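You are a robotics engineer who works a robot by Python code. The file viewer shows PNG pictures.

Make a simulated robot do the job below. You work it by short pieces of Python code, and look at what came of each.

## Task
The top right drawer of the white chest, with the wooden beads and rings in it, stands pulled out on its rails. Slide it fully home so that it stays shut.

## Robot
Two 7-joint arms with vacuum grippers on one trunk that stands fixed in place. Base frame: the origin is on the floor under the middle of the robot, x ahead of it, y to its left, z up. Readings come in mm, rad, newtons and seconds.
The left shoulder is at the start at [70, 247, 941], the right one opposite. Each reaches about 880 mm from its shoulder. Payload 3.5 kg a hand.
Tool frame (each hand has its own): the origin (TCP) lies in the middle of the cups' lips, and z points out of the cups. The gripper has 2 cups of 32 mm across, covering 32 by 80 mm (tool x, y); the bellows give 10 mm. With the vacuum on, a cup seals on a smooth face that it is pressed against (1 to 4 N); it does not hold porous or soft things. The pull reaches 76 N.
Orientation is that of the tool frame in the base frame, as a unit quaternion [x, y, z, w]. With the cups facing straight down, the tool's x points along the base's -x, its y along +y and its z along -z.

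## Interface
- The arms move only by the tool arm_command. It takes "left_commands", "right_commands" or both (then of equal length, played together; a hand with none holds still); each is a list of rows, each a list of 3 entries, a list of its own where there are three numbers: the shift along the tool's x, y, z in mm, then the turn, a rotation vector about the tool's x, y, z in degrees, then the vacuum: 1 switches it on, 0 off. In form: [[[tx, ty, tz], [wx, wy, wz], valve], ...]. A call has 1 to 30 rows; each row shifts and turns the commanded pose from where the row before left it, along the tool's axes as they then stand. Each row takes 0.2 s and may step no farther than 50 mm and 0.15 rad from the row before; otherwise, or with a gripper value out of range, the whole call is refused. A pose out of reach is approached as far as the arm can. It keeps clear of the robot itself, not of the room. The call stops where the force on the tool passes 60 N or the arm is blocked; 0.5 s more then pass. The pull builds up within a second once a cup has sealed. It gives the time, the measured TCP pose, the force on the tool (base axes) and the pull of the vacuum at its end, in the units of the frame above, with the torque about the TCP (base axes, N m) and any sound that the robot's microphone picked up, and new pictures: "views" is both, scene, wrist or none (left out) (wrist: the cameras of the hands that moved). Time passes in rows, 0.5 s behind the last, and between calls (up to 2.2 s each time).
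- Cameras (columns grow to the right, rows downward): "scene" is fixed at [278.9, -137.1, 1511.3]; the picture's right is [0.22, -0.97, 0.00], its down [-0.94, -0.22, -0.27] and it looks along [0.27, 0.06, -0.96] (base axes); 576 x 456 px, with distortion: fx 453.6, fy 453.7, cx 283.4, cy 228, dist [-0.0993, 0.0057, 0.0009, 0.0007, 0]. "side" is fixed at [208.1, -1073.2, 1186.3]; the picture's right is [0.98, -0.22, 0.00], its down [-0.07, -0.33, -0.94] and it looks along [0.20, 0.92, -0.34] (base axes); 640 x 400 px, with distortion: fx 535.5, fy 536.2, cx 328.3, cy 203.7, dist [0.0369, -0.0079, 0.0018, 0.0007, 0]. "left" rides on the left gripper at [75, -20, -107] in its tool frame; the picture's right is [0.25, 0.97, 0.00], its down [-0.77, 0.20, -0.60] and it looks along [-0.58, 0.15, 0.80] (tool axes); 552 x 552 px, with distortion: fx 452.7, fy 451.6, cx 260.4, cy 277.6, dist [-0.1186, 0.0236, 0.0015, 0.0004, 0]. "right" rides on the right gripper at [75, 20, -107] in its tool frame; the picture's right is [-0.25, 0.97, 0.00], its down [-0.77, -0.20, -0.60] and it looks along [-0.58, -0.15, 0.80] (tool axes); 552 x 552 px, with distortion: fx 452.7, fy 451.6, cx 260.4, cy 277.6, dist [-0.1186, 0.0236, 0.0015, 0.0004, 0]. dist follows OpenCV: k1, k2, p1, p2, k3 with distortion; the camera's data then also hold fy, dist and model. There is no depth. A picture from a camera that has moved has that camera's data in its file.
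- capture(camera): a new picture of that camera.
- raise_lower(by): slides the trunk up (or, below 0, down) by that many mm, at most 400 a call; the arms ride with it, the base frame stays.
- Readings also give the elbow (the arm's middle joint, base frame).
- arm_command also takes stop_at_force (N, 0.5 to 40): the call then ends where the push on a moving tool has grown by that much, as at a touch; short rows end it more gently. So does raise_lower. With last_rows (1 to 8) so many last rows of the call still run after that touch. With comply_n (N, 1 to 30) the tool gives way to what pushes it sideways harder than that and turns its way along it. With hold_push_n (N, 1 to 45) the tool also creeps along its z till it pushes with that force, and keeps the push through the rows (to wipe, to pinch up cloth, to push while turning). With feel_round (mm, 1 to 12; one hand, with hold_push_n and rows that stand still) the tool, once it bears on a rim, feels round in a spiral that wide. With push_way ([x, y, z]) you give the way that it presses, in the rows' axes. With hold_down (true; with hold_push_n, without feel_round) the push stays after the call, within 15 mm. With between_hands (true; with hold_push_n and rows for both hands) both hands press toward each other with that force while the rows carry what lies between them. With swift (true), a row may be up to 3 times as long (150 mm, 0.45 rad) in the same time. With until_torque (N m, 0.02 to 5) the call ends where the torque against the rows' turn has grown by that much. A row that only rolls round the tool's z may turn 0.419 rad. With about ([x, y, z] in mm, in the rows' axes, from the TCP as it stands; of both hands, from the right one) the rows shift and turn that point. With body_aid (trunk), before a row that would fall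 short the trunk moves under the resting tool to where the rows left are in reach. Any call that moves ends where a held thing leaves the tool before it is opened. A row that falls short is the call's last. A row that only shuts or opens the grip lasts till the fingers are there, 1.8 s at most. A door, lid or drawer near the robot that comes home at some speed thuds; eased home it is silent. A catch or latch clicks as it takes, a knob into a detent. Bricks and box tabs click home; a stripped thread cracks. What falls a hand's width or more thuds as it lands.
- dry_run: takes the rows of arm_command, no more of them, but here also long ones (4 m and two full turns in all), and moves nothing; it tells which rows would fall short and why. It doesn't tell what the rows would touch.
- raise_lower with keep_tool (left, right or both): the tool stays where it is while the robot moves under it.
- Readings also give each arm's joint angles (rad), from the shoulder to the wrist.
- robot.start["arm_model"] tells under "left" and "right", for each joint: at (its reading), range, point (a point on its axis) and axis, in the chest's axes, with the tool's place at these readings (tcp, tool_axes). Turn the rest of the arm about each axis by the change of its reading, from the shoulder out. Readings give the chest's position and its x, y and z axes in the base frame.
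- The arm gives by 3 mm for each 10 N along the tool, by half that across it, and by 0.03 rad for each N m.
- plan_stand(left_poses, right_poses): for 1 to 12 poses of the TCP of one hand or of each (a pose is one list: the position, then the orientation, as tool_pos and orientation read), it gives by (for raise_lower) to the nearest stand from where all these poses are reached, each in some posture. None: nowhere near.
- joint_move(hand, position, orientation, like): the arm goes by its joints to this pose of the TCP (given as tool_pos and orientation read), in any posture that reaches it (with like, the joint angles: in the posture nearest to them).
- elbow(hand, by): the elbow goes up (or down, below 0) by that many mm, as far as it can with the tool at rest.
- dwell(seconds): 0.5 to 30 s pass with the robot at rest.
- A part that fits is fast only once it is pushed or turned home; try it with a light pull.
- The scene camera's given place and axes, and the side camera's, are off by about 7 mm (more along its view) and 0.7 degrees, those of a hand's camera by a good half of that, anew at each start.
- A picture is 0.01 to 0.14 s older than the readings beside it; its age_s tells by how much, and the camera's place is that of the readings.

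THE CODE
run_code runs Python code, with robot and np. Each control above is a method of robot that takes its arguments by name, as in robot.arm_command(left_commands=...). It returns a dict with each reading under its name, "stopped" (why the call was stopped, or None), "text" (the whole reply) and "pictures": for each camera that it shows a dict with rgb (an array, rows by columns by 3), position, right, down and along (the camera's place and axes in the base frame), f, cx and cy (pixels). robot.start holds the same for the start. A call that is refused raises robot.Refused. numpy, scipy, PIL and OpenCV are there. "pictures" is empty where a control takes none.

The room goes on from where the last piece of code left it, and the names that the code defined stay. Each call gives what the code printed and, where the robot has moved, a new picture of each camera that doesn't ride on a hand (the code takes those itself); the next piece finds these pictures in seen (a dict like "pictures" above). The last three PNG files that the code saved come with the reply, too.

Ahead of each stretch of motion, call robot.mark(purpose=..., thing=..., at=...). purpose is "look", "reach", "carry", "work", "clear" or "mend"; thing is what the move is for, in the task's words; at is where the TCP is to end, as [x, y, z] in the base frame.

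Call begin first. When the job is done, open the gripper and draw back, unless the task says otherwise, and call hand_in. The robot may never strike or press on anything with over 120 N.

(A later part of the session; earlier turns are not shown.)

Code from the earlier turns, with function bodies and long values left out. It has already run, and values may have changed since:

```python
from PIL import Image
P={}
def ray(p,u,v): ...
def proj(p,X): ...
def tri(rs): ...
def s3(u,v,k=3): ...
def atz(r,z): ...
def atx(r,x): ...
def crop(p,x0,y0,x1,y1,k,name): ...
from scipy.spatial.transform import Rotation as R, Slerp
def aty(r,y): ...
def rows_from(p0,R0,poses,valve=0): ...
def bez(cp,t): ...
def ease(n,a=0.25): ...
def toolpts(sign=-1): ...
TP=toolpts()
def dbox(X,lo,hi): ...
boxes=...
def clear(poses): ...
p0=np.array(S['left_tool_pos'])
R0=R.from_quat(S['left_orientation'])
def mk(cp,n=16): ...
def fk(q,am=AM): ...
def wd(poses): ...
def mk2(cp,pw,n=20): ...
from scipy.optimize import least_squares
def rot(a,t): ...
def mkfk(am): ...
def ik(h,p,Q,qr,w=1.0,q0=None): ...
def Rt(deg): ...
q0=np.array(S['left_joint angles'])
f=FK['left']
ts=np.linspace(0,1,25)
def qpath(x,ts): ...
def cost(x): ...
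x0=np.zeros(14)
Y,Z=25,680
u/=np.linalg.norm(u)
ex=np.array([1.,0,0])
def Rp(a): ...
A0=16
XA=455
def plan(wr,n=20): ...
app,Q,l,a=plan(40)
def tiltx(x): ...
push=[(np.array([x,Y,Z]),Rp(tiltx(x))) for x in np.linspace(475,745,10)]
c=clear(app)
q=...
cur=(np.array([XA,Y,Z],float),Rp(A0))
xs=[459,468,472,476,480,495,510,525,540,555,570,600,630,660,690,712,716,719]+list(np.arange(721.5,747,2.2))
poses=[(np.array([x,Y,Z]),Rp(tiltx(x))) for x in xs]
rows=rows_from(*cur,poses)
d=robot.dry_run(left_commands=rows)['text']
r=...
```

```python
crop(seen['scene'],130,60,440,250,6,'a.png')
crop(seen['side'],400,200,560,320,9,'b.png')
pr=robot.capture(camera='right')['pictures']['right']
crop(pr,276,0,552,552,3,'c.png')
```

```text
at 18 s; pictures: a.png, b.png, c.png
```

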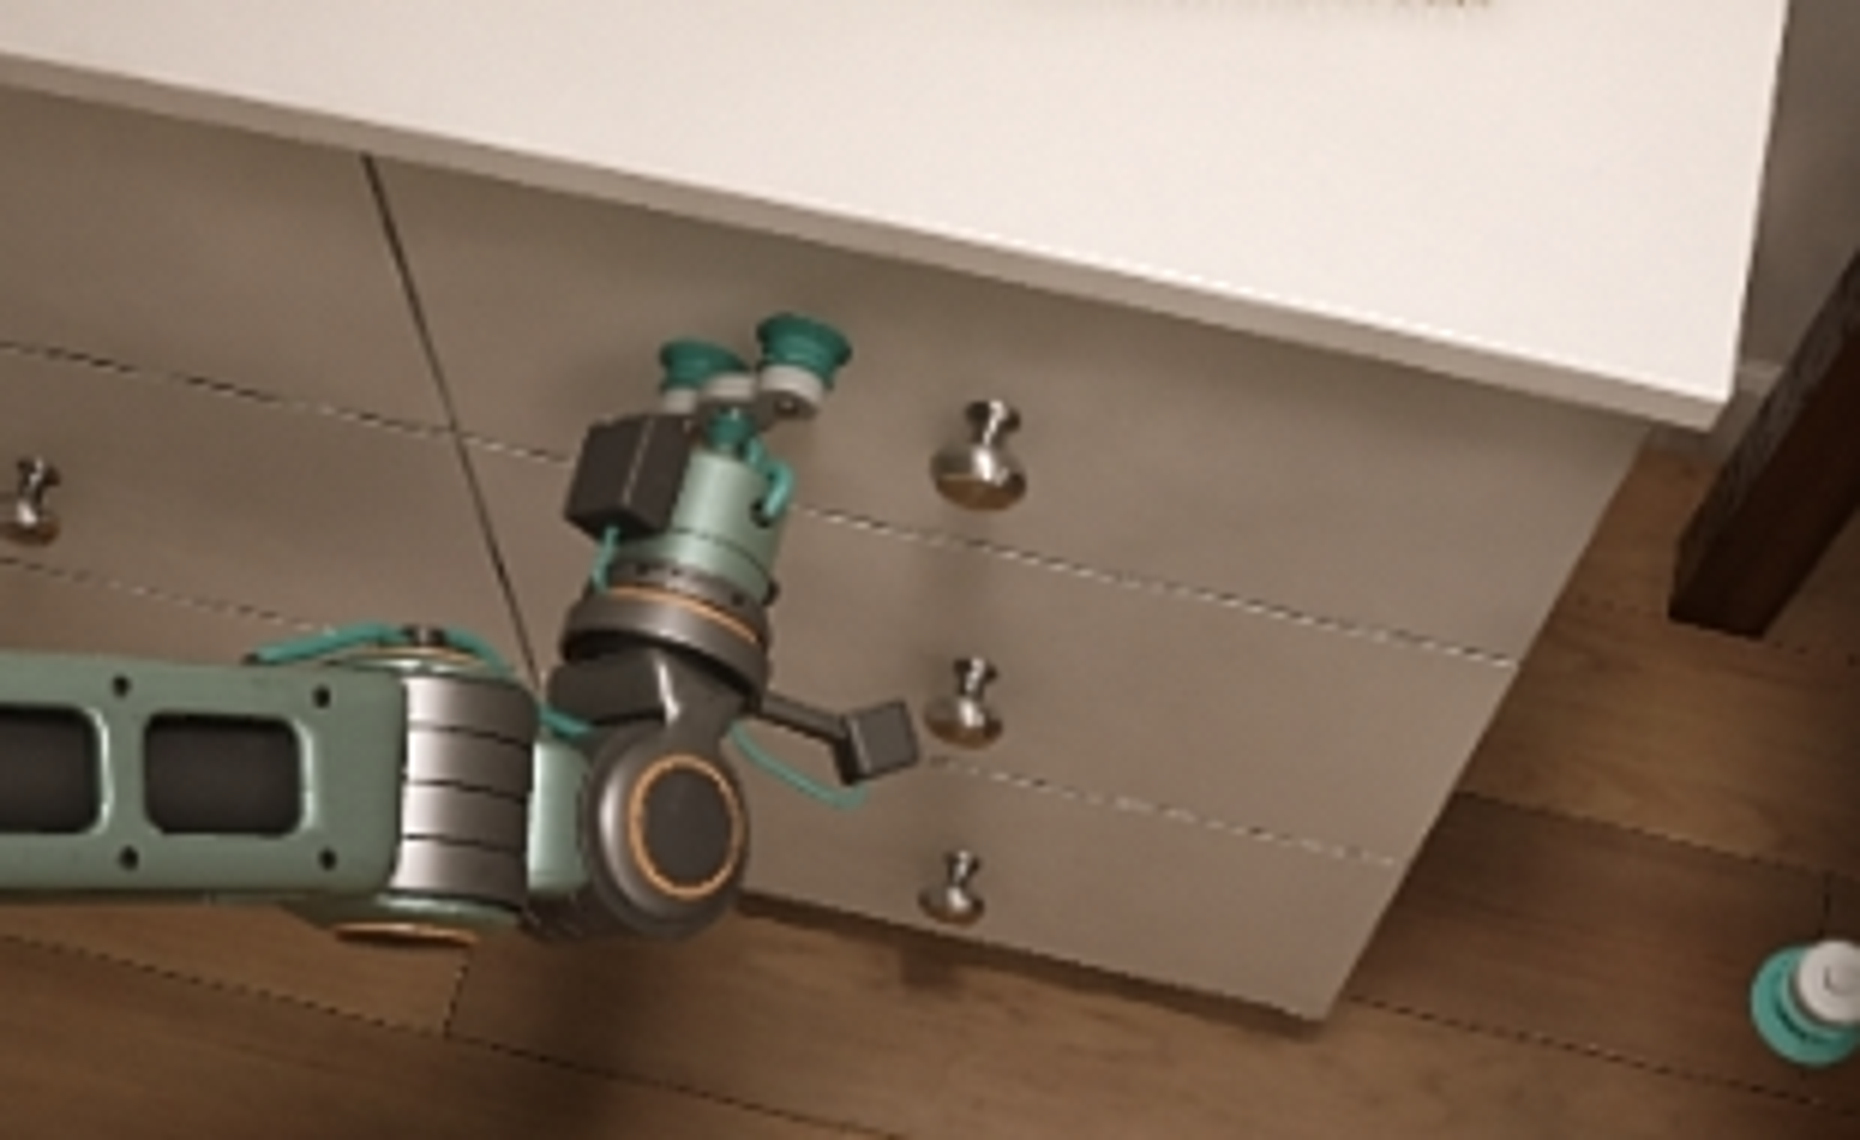

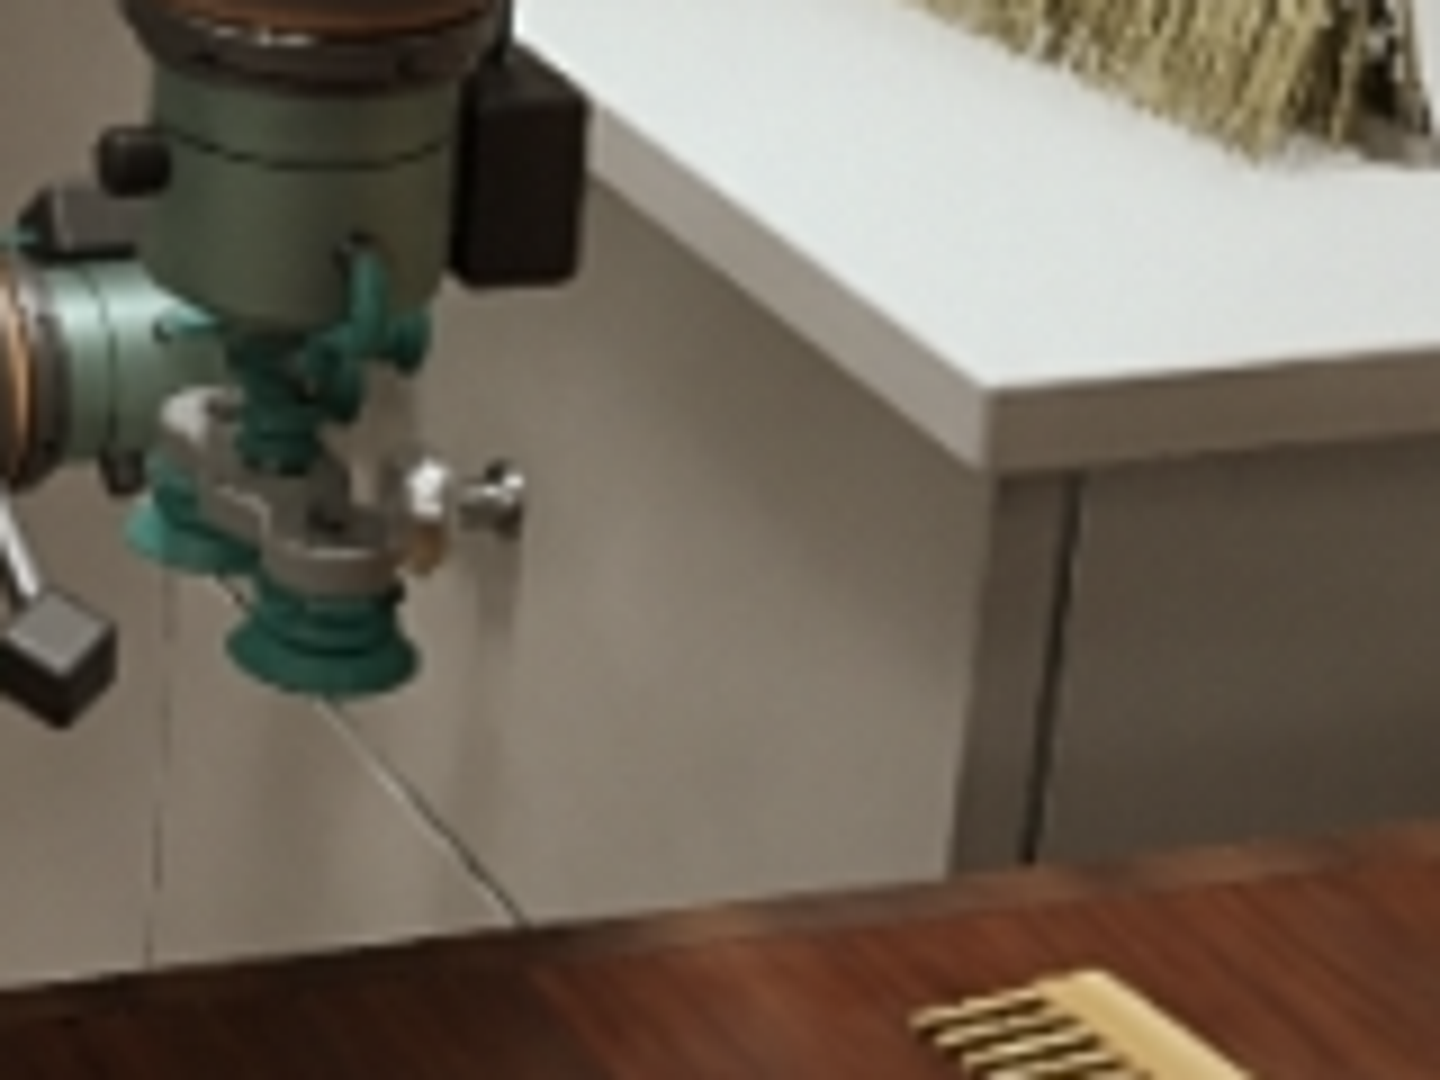

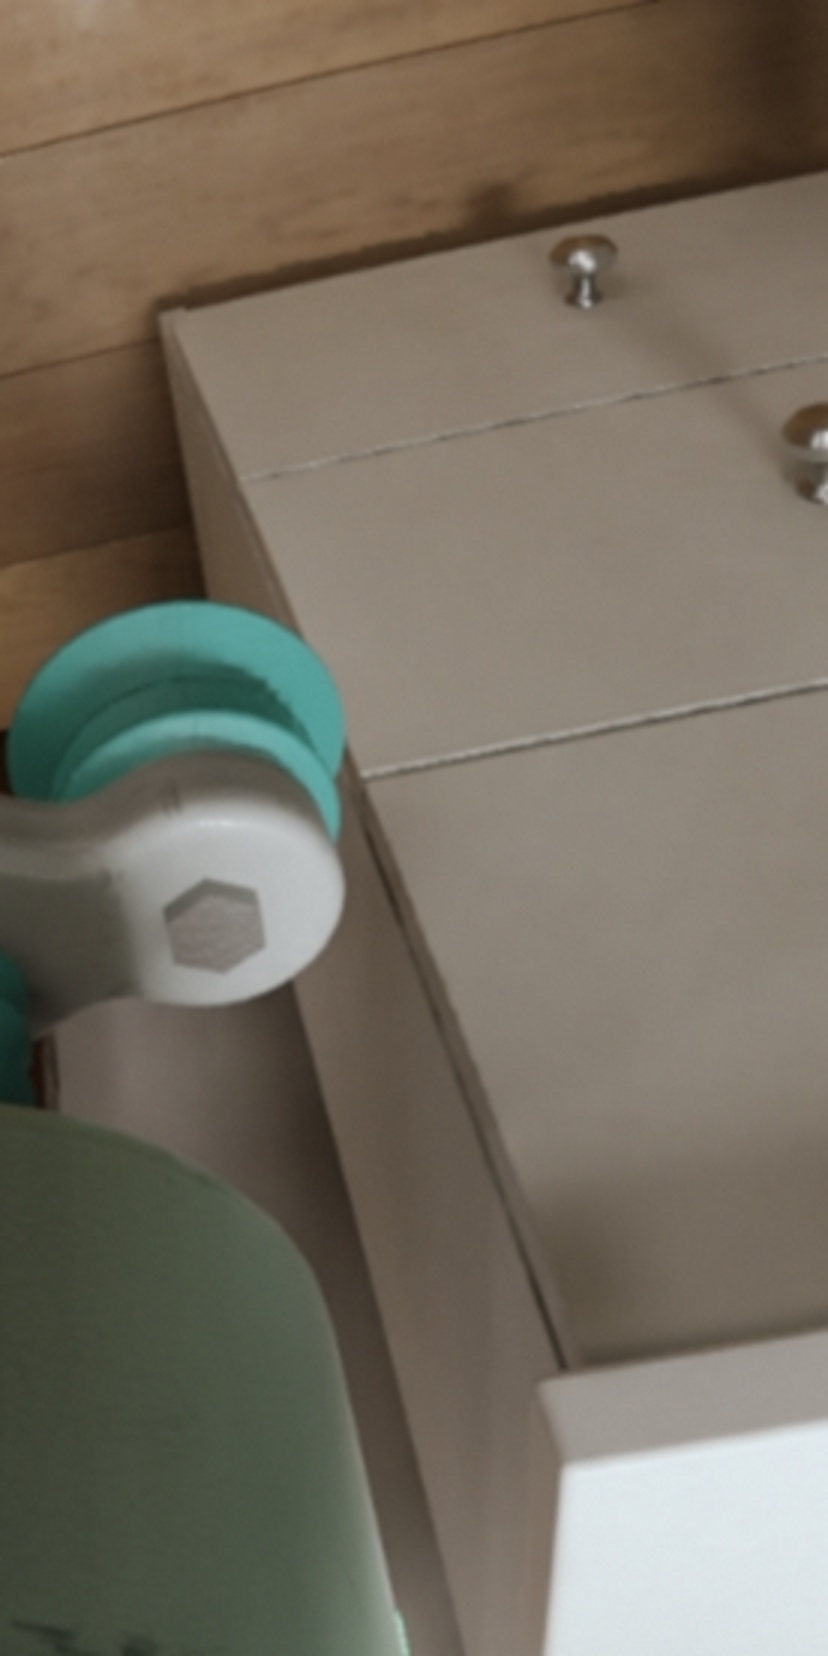

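```python
before=pr['rgb'].copy()
rows=[[[0,0,-d],[0,0,0],0] for d in(6,14,24,30,28,18,8)]
d=robot.dry_run(left_commands=rows)['text'];print(d)
if d.startswith('every'):
    robot.mark(purpose='clear',thing='top right drawer of the white chest',at=[607,Y,Z])
    r=robot.arm_command(left_commands=rows,views='wrist')
    print(r['text'])
    Image.fromarray(r['pictures']['left']['rgb']).save('wl.png')
    p2=robot.capture(camera='right')['pictures']['right']
    Image.fromarray(np.hstack([before[180:500,340:552],p2['rgb'][180:500,340:552]])).resize((424*4,320*4),Image.BICUBIC).save('c.png')
```

```text
every row is in reach
time: 20.3
left_tool_pos: [607.0, 26.1, 682.7]
left_orientation: [-0.244, 0.661, -0.247, 0.665]
left_wrist_force: [0.1, 0.2, 0.2]
left_wrist_torque: [0.0, 0.0, 0.01]
left_pull: 0.0
left_joint angles: [1.637, 0.03, 0.661, 1.768, -0.099, 1.702, -0.051]
left_elbow: [430.0, 236.0, 938.8]
right_tool_pos: [530.8, -348.9, 805.7]
right_orientation: [0.0, 1.0, -0.001, 0.001]
right_wrist_force: [0.3, 0.4, 0.2]
right_wrist_torque: [0.0, 0.01, -0.02]
right_pull: 0.1
right_joint angles: [2.571, 0.326, 0.084, 1.801, 0.431, -0.717, -0.401]
right_elbow: [278.4, -359.0, 1210.6]
left joints allow a turn about the tool's z of: [3.316, -2.793]
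trunk travel left (down, up): [-437.0, 403.0]
chest position: [-0.1, -0.5, 939.9]
chest axes: [[1.0, 0.0, -0.0001], [0.0, 1.0, 0.0001], [0.0001, -0.0001, 1.0]]
at 20 s; pictures: scene, side, wl.png, c.png
```

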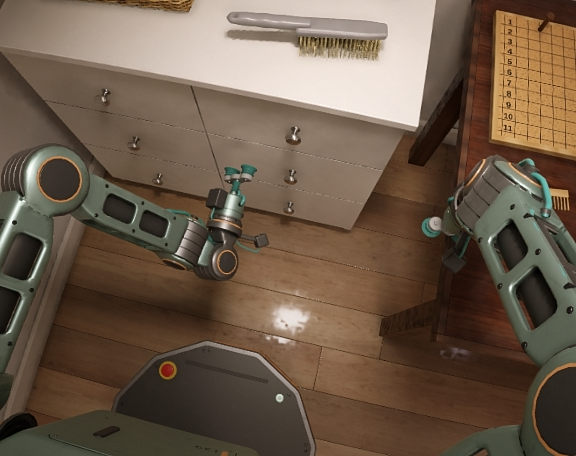

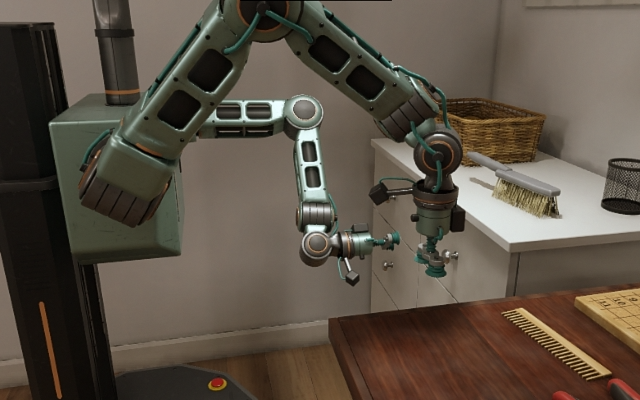

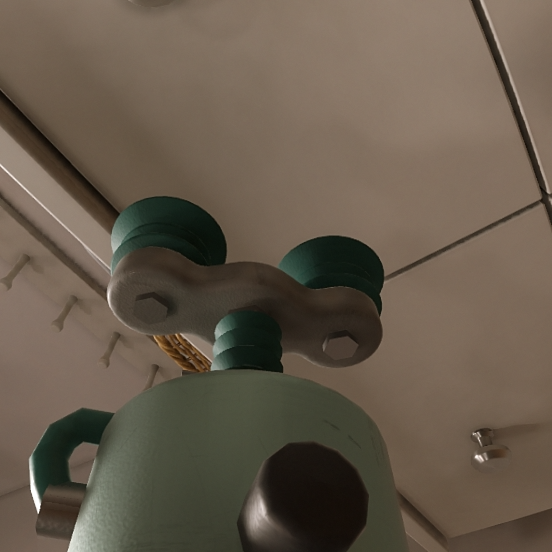

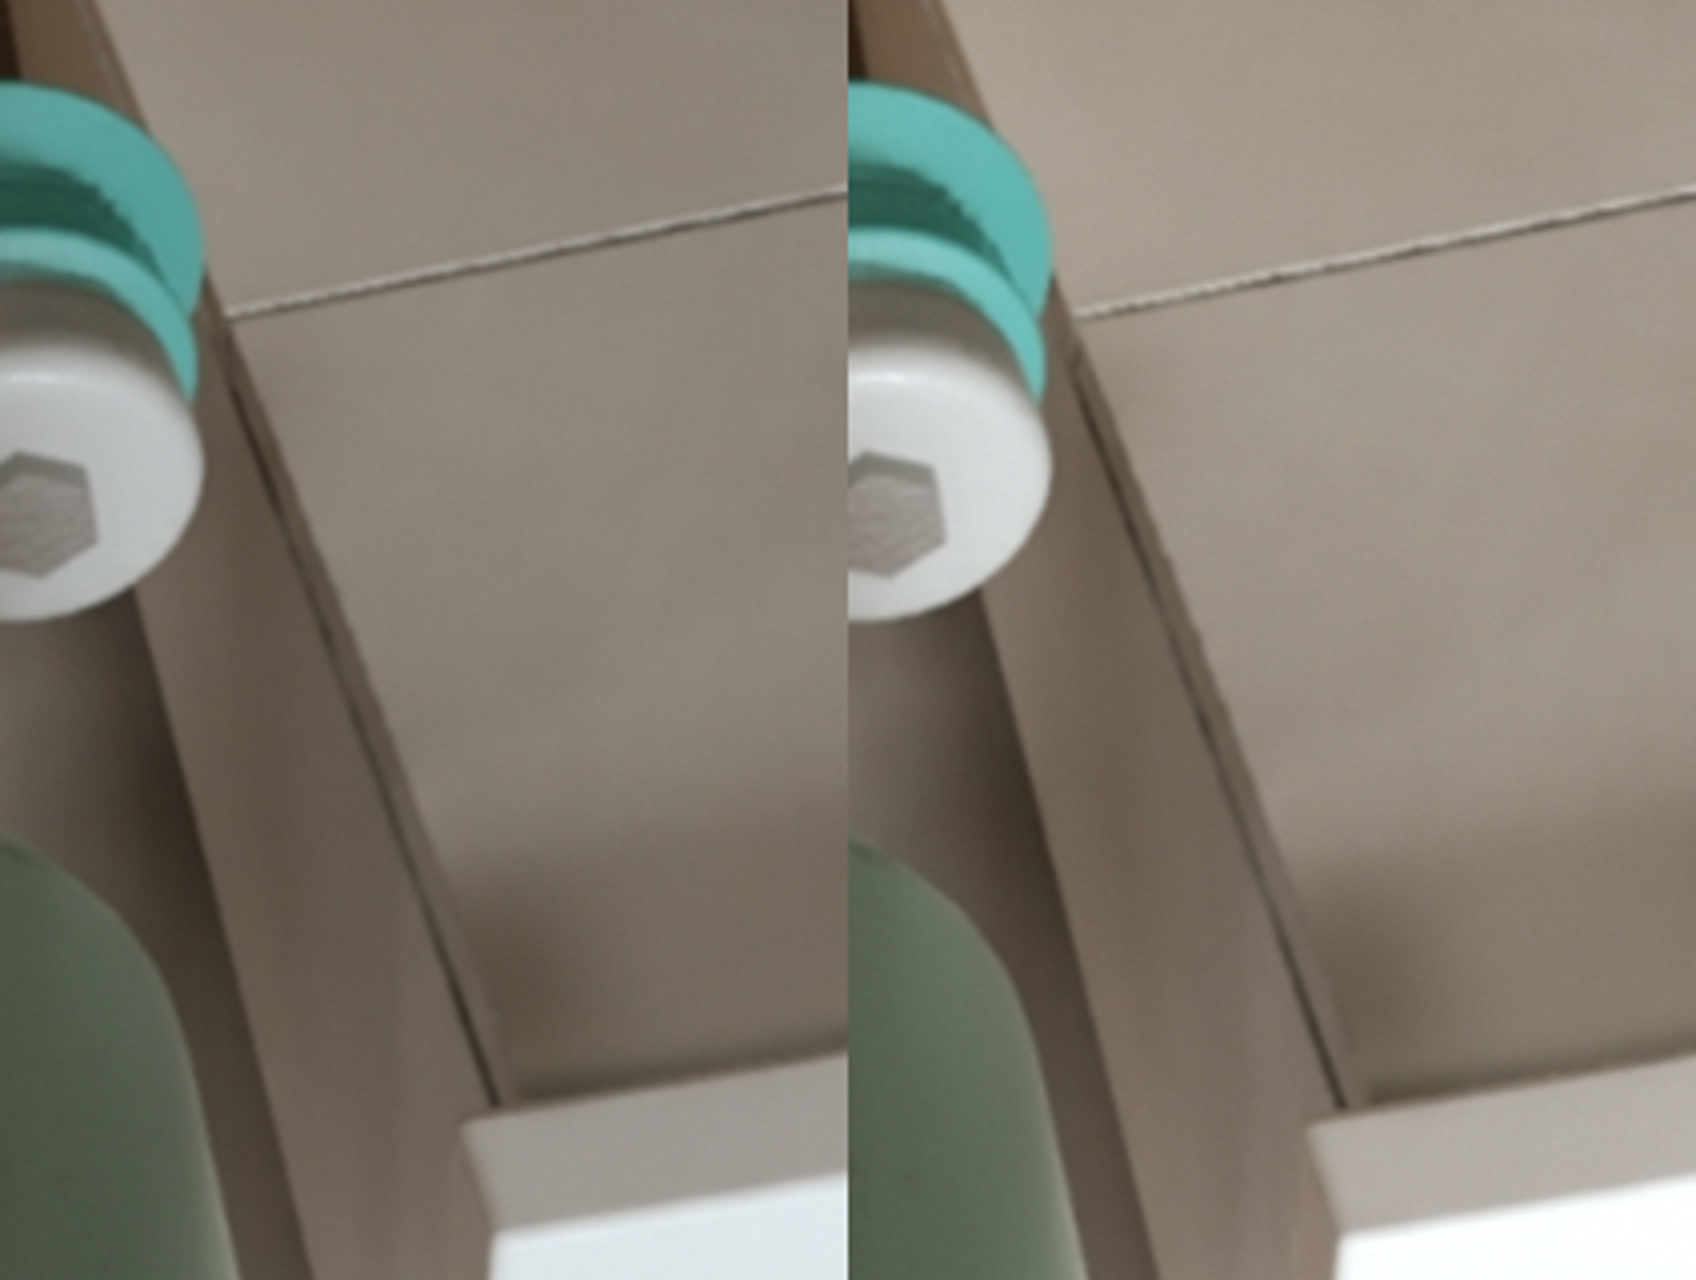

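Request:
hand_in()

```text
Handed in.
```

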